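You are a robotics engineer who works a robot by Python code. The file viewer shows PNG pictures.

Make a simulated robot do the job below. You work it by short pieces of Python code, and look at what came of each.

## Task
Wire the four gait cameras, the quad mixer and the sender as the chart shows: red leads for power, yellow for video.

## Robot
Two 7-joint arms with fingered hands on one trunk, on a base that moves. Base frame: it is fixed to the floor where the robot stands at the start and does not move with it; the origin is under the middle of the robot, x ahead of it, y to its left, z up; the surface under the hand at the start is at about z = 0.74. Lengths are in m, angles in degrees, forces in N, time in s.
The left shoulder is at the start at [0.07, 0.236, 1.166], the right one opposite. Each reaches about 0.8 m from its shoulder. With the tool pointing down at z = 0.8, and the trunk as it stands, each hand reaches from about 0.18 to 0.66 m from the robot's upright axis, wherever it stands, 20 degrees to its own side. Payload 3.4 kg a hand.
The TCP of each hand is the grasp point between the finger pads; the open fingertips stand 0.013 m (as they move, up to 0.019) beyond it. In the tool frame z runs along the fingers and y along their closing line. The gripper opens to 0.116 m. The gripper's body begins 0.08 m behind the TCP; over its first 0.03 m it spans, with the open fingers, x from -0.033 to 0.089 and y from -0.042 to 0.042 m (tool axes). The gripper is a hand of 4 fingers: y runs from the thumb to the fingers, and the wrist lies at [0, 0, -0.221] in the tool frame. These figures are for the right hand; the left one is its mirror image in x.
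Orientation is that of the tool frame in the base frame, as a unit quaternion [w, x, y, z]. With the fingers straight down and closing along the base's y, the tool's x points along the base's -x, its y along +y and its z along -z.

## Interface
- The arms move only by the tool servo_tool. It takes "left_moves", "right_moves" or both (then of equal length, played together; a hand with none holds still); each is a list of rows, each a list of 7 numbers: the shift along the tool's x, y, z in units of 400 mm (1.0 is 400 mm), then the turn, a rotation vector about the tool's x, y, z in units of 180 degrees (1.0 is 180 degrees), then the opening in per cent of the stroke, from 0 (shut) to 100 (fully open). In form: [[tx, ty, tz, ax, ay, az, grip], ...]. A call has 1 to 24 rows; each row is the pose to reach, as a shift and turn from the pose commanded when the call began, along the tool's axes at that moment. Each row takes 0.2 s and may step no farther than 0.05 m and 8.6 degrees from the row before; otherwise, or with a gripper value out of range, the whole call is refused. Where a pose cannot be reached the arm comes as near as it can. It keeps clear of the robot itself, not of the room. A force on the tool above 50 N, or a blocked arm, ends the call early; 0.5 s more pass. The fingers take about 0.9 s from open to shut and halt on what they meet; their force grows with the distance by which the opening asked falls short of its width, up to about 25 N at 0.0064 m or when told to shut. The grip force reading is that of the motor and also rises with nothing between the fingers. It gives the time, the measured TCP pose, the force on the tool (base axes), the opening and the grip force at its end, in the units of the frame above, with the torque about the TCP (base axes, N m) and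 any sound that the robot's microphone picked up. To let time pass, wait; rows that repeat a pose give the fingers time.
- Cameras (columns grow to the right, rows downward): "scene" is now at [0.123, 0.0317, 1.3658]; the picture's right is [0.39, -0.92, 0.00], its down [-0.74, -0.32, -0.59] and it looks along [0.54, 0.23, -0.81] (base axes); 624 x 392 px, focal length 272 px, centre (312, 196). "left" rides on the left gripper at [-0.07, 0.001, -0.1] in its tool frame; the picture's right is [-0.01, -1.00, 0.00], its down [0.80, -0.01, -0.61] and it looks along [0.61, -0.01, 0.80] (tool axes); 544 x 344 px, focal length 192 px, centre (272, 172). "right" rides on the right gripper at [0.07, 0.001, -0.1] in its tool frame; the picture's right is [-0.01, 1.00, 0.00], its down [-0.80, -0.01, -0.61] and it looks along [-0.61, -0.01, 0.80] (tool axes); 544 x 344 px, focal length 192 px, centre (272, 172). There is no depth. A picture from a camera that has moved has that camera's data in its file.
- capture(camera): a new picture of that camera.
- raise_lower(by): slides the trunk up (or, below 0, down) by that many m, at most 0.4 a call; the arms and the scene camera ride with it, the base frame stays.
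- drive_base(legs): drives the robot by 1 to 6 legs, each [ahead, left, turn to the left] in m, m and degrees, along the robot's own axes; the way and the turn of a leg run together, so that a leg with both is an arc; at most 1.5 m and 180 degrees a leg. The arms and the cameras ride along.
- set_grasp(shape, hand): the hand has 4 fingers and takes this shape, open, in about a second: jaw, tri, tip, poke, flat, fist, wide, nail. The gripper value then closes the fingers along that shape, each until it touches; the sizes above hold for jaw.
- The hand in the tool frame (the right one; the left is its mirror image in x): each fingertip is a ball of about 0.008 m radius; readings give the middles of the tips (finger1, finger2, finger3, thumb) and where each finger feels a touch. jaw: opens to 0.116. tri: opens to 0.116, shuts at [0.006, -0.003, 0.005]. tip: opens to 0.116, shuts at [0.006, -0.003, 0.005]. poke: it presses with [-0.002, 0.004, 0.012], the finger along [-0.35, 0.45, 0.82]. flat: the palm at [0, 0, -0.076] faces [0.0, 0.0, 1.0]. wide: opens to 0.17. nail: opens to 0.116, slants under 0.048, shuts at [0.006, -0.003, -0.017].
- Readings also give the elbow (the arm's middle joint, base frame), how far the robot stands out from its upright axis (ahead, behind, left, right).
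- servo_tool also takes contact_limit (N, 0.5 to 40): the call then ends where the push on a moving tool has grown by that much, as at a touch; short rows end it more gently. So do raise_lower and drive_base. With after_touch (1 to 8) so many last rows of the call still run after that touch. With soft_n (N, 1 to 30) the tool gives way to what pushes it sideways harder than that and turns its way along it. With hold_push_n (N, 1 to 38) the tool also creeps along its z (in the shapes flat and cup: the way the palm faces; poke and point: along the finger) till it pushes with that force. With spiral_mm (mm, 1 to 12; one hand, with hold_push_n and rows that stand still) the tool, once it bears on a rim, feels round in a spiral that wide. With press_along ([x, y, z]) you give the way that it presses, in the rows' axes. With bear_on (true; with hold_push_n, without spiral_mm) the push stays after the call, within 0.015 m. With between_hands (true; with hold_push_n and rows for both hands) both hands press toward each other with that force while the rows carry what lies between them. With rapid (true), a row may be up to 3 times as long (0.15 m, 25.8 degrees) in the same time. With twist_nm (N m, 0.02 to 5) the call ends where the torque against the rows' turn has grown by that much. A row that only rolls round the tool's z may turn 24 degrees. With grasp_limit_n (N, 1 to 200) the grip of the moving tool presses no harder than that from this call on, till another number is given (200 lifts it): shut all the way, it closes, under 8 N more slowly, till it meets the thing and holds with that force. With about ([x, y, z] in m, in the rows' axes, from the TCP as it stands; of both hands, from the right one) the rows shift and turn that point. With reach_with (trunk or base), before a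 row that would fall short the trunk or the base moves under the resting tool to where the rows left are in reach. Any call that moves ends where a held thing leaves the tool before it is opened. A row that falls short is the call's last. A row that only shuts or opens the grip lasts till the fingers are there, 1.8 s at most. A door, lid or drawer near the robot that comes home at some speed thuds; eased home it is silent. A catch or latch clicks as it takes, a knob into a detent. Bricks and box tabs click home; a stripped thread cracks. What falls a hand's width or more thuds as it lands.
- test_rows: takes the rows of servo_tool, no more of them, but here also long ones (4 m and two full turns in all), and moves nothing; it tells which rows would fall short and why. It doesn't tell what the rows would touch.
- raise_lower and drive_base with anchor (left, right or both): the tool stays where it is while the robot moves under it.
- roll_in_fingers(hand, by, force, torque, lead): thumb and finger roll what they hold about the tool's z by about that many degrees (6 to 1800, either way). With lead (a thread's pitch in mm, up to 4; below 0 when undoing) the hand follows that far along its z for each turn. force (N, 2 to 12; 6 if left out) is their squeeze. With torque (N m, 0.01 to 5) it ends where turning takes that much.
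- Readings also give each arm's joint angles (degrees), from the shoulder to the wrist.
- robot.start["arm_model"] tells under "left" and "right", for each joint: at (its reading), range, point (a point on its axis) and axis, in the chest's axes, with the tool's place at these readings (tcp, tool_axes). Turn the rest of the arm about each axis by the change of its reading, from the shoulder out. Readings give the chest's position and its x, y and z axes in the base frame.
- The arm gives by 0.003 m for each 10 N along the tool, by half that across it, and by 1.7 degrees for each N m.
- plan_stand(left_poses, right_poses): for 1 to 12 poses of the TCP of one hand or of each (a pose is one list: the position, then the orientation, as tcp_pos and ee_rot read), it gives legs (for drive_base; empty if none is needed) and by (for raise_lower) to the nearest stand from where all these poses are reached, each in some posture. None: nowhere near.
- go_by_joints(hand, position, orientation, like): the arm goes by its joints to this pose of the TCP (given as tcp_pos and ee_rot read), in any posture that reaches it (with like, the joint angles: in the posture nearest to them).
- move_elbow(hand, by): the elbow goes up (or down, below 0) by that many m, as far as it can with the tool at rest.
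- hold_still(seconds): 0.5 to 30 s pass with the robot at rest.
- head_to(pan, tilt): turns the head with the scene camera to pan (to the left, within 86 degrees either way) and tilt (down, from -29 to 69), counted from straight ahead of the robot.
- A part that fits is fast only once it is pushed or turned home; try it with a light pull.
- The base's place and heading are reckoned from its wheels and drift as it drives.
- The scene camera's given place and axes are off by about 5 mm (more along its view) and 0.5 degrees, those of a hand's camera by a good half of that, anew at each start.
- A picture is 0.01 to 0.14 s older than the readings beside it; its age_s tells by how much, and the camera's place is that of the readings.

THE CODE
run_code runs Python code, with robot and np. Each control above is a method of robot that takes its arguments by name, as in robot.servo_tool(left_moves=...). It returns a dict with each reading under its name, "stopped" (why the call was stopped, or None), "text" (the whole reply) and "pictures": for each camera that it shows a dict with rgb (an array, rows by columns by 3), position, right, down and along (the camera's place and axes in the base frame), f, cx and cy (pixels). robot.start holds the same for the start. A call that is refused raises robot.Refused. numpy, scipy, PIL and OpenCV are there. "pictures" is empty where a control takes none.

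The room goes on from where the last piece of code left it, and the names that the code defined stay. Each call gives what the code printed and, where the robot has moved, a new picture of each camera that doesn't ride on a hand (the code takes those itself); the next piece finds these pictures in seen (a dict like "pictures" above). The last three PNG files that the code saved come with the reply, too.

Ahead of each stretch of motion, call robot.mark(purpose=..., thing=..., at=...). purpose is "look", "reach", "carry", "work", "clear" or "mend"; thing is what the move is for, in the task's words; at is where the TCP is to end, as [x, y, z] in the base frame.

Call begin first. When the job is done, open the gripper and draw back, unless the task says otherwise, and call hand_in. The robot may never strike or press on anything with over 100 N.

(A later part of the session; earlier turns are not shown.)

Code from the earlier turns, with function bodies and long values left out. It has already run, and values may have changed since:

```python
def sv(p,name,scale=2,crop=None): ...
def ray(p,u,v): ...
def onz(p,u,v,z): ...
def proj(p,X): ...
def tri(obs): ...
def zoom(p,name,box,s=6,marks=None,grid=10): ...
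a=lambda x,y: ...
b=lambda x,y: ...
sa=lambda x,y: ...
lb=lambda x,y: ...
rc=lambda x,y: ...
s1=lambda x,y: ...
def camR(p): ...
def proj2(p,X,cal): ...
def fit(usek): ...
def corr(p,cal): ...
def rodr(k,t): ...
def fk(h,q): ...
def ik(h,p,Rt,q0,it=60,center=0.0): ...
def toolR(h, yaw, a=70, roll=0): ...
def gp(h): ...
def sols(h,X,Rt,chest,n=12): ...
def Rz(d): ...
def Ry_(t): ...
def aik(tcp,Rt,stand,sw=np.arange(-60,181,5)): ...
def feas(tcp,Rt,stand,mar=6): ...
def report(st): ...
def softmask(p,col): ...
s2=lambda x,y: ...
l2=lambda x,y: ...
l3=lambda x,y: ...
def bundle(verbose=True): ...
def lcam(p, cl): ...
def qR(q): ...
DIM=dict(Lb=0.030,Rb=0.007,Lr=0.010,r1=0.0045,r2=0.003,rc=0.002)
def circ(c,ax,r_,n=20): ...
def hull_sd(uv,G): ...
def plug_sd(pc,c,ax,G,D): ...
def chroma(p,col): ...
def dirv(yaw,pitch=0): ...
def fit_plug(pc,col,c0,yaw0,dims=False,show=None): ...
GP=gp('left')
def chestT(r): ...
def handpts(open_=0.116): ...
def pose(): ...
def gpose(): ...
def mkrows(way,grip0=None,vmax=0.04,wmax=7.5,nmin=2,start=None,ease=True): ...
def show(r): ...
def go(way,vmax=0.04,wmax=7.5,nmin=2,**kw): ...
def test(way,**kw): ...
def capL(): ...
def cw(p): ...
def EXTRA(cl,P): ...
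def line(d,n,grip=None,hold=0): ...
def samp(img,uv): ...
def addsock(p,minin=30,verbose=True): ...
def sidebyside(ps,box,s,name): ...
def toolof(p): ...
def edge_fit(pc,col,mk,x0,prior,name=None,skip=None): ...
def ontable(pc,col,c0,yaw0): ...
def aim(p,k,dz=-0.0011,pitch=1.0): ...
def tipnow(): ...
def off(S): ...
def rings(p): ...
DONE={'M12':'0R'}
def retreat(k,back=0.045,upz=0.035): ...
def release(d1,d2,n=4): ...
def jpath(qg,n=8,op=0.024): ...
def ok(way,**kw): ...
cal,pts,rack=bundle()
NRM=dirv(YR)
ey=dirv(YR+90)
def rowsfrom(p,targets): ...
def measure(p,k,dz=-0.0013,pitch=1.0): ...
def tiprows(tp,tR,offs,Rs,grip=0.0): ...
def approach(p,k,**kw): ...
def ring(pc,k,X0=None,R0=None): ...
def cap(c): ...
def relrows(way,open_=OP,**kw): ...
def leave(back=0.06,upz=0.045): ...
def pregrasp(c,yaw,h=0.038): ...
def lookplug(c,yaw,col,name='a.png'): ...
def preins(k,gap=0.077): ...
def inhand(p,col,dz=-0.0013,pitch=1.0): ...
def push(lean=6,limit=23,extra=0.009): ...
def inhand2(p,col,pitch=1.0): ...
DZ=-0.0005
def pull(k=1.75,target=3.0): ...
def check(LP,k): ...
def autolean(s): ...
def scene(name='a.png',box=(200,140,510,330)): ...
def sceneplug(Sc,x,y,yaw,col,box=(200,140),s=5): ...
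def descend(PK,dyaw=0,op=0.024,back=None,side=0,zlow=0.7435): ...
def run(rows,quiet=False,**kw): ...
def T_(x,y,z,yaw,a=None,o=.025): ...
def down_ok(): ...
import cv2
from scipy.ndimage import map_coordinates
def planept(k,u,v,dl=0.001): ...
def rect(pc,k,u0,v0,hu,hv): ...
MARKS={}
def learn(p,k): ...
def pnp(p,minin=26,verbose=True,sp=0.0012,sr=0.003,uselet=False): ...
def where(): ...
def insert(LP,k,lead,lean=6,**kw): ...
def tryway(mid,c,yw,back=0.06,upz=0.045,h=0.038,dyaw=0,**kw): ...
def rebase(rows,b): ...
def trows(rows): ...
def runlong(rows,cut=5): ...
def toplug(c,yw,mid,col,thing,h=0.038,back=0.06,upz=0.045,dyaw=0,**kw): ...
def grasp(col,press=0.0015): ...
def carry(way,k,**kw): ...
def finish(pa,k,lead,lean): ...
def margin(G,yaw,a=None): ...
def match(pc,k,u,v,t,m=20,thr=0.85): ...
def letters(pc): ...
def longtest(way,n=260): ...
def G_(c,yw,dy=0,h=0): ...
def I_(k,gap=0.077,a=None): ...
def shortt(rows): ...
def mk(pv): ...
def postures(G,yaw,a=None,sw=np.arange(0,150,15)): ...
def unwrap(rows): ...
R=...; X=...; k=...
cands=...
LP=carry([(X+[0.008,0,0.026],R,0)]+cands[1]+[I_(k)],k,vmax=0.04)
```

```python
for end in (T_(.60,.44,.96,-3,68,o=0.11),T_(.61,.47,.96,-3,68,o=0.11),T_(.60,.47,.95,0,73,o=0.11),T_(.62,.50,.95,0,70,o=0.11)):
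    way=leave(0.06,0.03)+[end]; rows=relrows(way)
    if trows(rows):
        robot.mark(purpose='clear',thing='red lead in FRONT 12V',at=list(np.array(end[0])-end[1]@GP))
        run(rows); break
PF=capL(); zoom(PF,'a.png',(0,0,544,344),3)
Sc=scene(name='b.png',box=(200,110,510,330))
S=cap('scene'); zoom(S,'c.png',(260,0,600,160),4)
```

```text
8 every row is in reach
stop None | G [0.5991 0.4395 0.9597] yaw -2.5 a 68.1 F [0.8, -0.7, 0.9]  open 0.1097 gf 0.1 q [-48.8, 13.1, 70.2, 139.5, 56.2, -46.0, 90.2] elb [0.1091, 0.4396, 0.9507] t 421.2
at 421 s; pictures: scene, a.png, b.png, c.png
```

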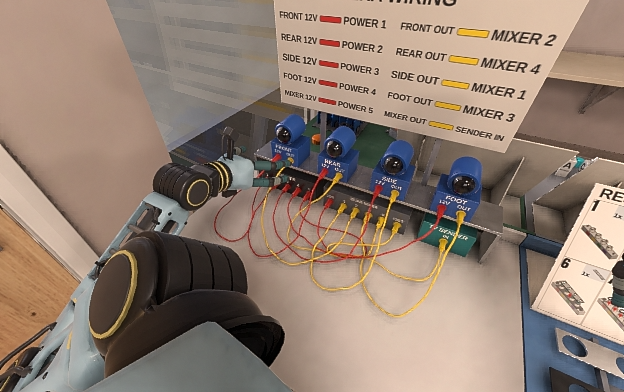

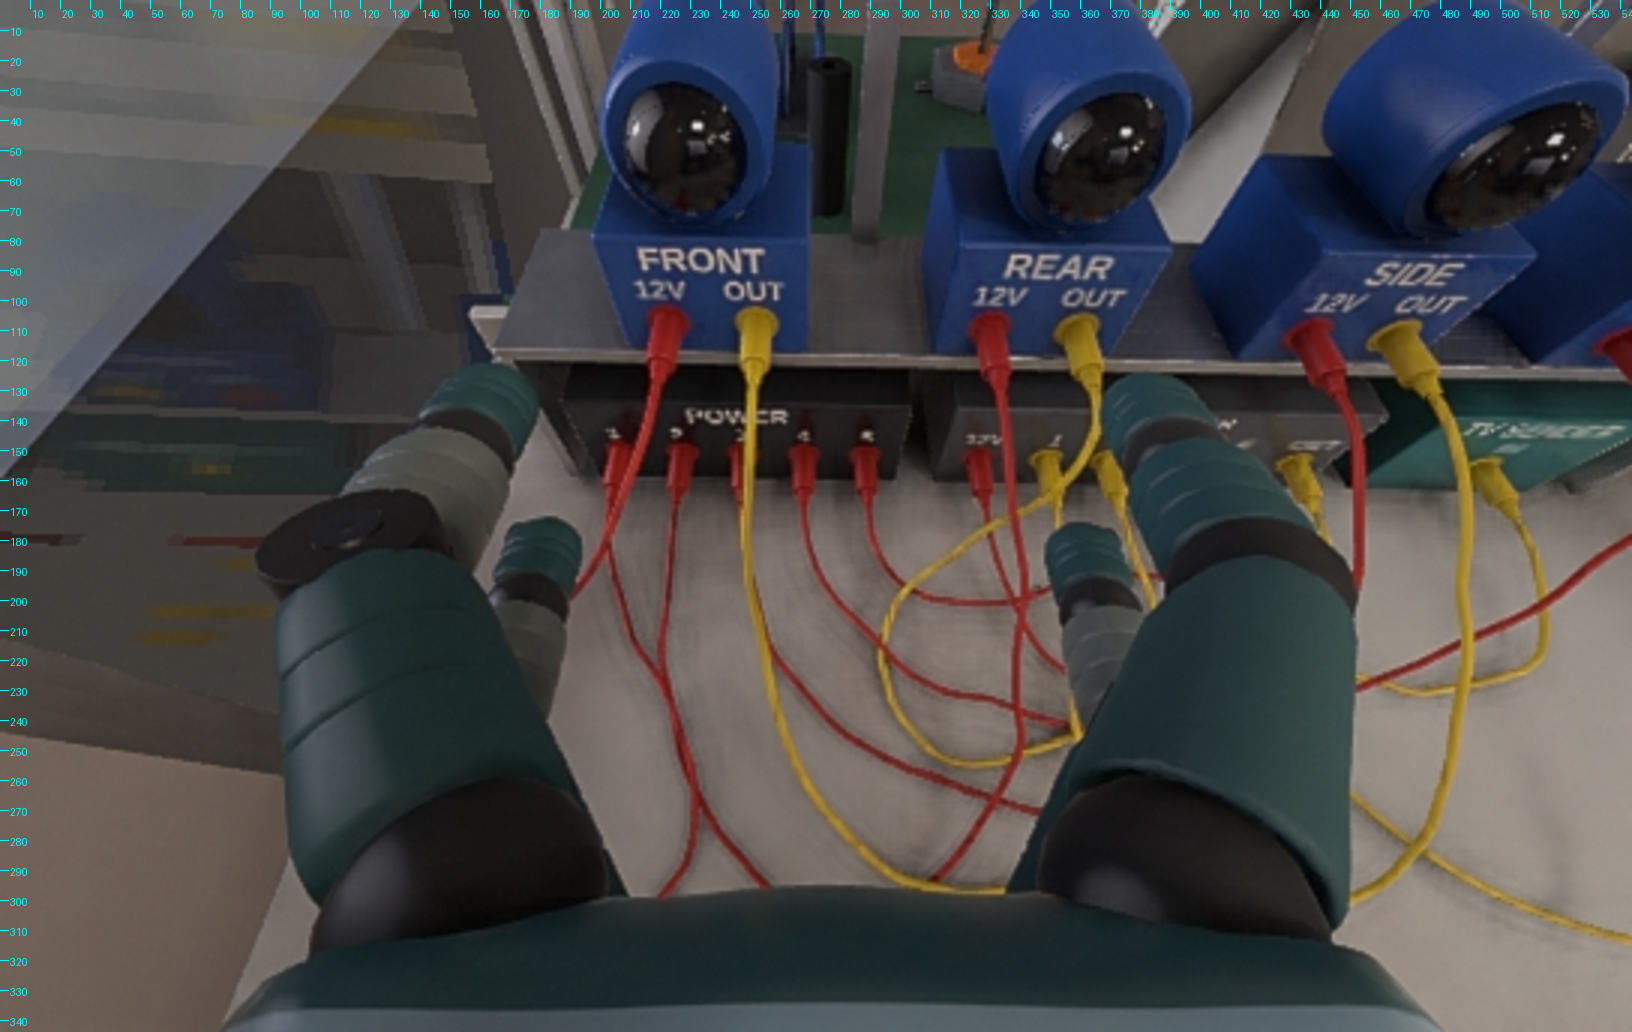

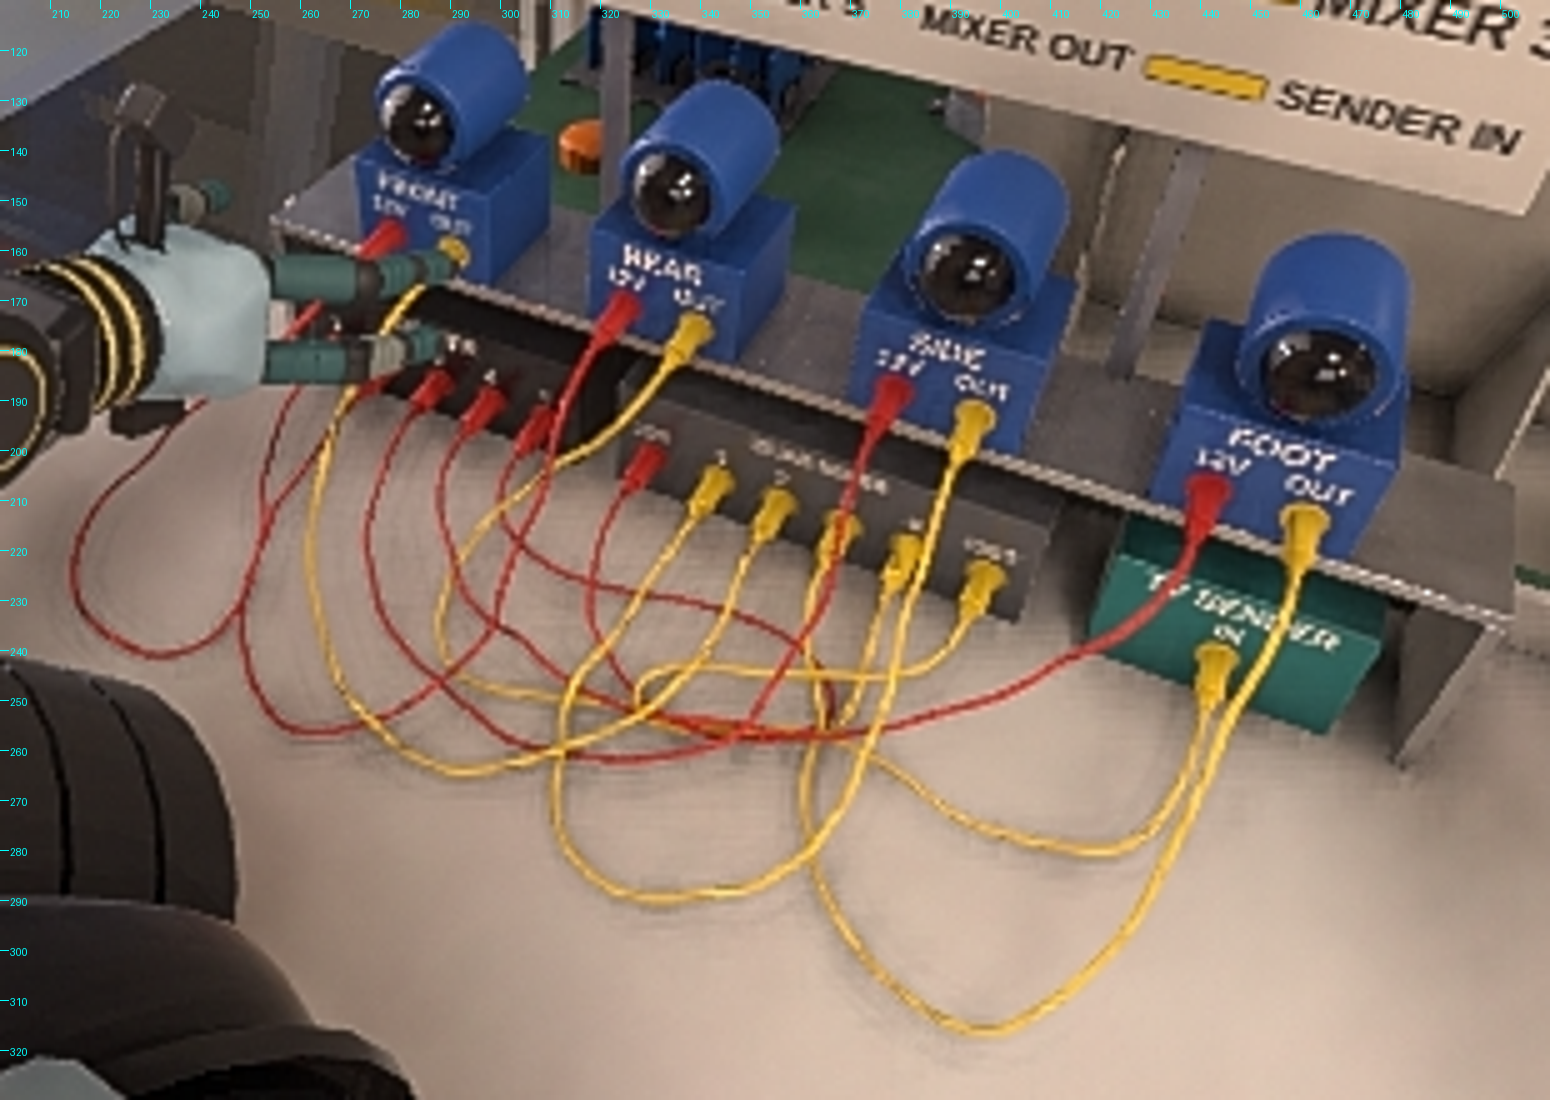

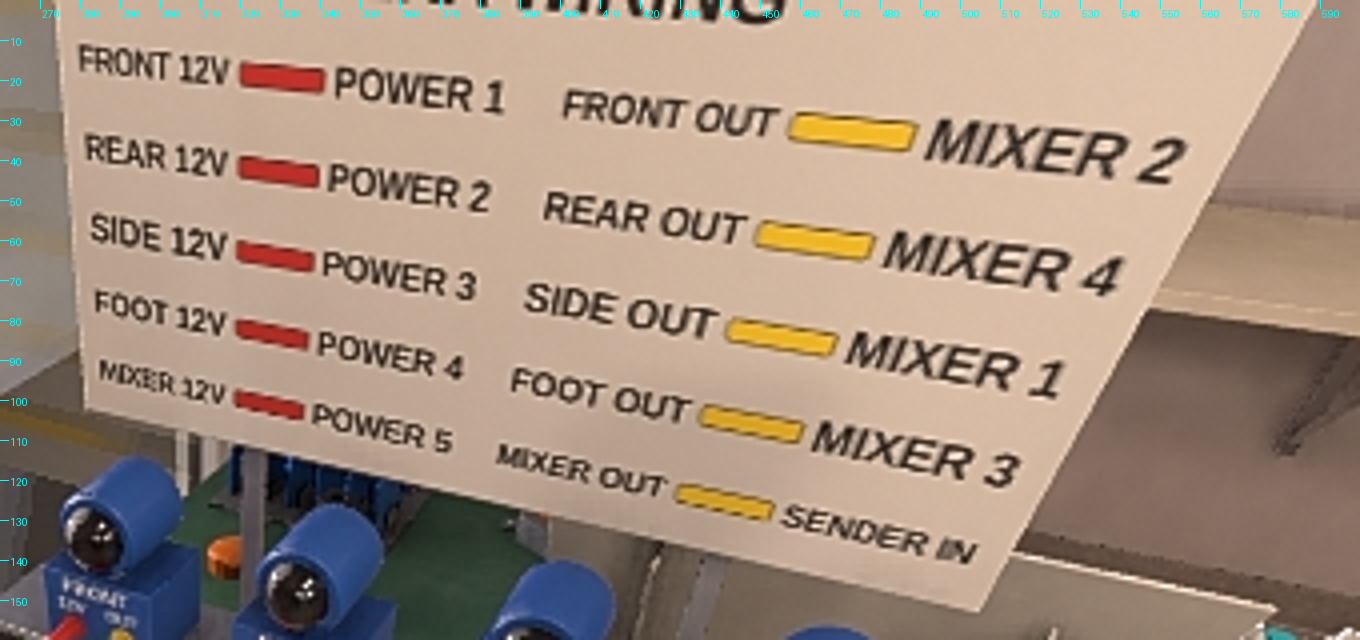

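```python
from PIL import Image
ps=[capL() for _ in range(6)]; PA=dict(ps[0]); PA['rgb']=np.mean([p_['rgb'].astype(float) for p_ in ps],0)
pc=corr(PA,cal); pc['rgb']=PA['rgb']
def topview(pc,k,res=0.0001):
    a=np.arange(0.012,-0.05,-res); b=np.arange(0.016,-0.016,-res); B,A=np.meshgrid(b,a)
    uv=proj(pc,pts[k]+A[...,None]*NRM+B[...,None]*ey)
    return np.stack([map_coordinates(pc['rgb'][...,i].astype(float),[uv[...,1]-0.5,uv[...,0]-0.5],order=3,mode='nearest') for i in range(3)],-1)
T={k_:topview(pc,k_) for k_ in ('P2','P4','P5','M12','M1')}
im=np.clip(np.hstack(list(T.values()))*1.4,0,255).astype(np.uint8); im[::100]=[0,255,255]
Image.fromarray(im).save('a.png')
def red(t): return (t[...,0]-t[...,1]).astype(np.float32)
from scipy.signal import correlate
for ref in ('P4','P5'):
  for k_ in ('P2','P4','P5','M12'):
    out=[]
    for lo,hi in ((30,170),(300,520)):
        t=red(T[ref])[lo:hi,40:-40]; C=cv2.matchTemplate(red(T[k_])[lo-30:hi+30],t,cv2.TM_CCOEFF_NORMED); j,i=np.unravel_index(C.argmax(),C.shape); out.append(((j-30)*0.1,round(float(C.max()),2)))
    print(ref,k_,'ring shift, rear shift (mm)',out)
print(DIM,DONE)
```

```text
P4 P2 ring shift, rear shift (mm) [(np.float64(0.6000000000000001), 0.98), (np.float64(-0.2), 0.99)]
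P4 P4 ring shift, rear shift (mm) [(np.float64(0.0), 1.0), (np.float64(0.0), 1.0)]
P4 P5 ring shift, rear shift (mm) [(np.float64(0.0), 0.99), (np.float64(-0.7000000000000001), 1.0)]
P4 M12 ring shift, rear shift (mm) [(np.float64(0.9), 0.97), (np.float64(-2.2), 1.0)]
P5 P2 ring shift, rear shift (mm) [(np.float64(0.8), 0.96), (np.float64(0.5), 0.99)]
P5 P4 ring shift, rear shift (mm) [(np.float64(0.0), 0.99), (np.float64(0.8), 1.0)]
P5 P5 ring shift, rear shift (mm) [(np.float64(0.0), 1.0), (np.float64(0.0), 1.0)]
P5 M12 ring shift, rear shift (mm) [(np.float64(0.7000000000000001), 0.99), (np.float64(-1.3), 0.99)]
{'Lb': 0.026, 'Rb': 0.0066, 'Lr': 0.01, 'r1': 0.0042, 'r2': 0.0027, 'rc': 0.002} {'M12': '0R', 'P5': '0L', 'M4': '1R', 'SEND': '2R', 'M3': '3R', 'FOOTOUT': '3L', 'MOUT': '2L', 'FOOT12': '4R', 'REAROUT': '1L', 'P4': '4L', 'SIDE12': '5R', 'P3': '5L', 'P2': '6L', 'REAR12': '6R', 'M2': '8L', 'M1': '7L', 'SIDEOUT': '7R', 'FRONTOUT': '8R', 'P1': '9R', 'FRONT12': '9L'}
at 421 s; pictures: a.png
```

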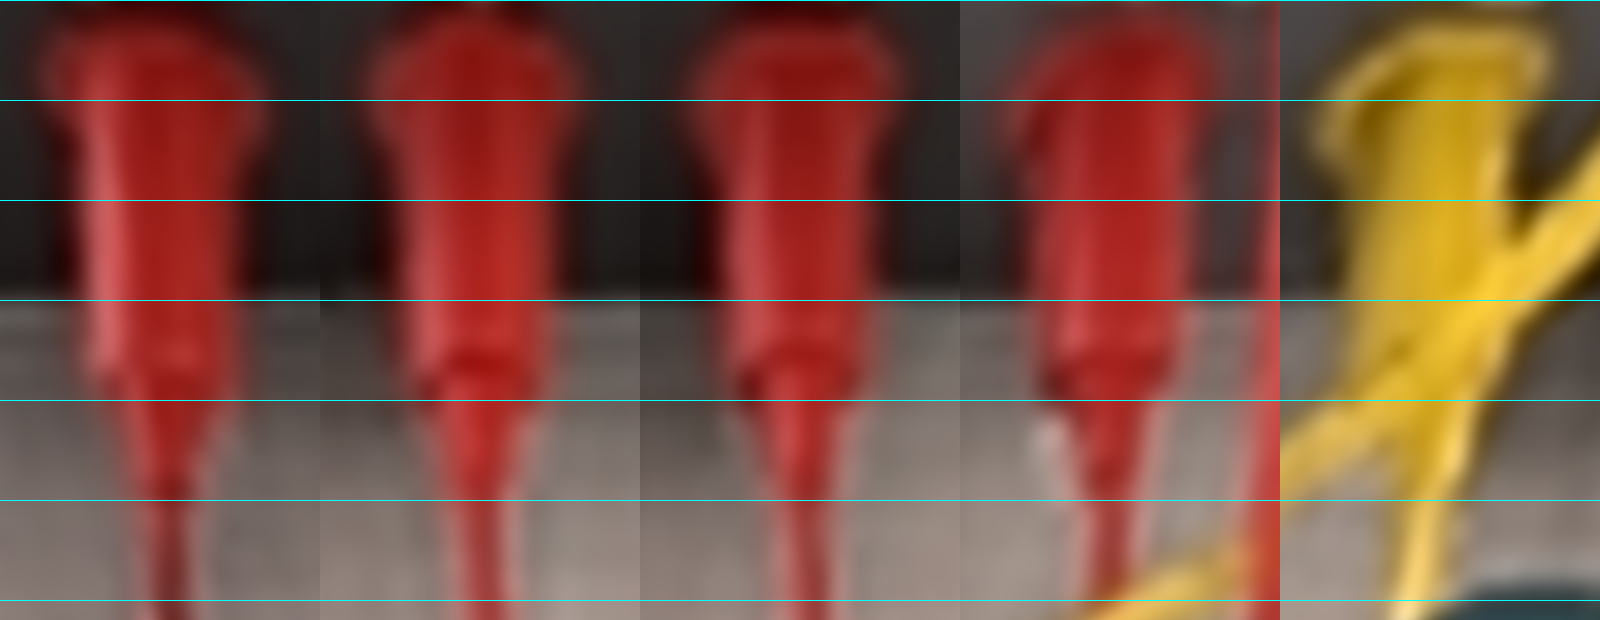

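Request:
hand_in()

```text
Handed in.
```

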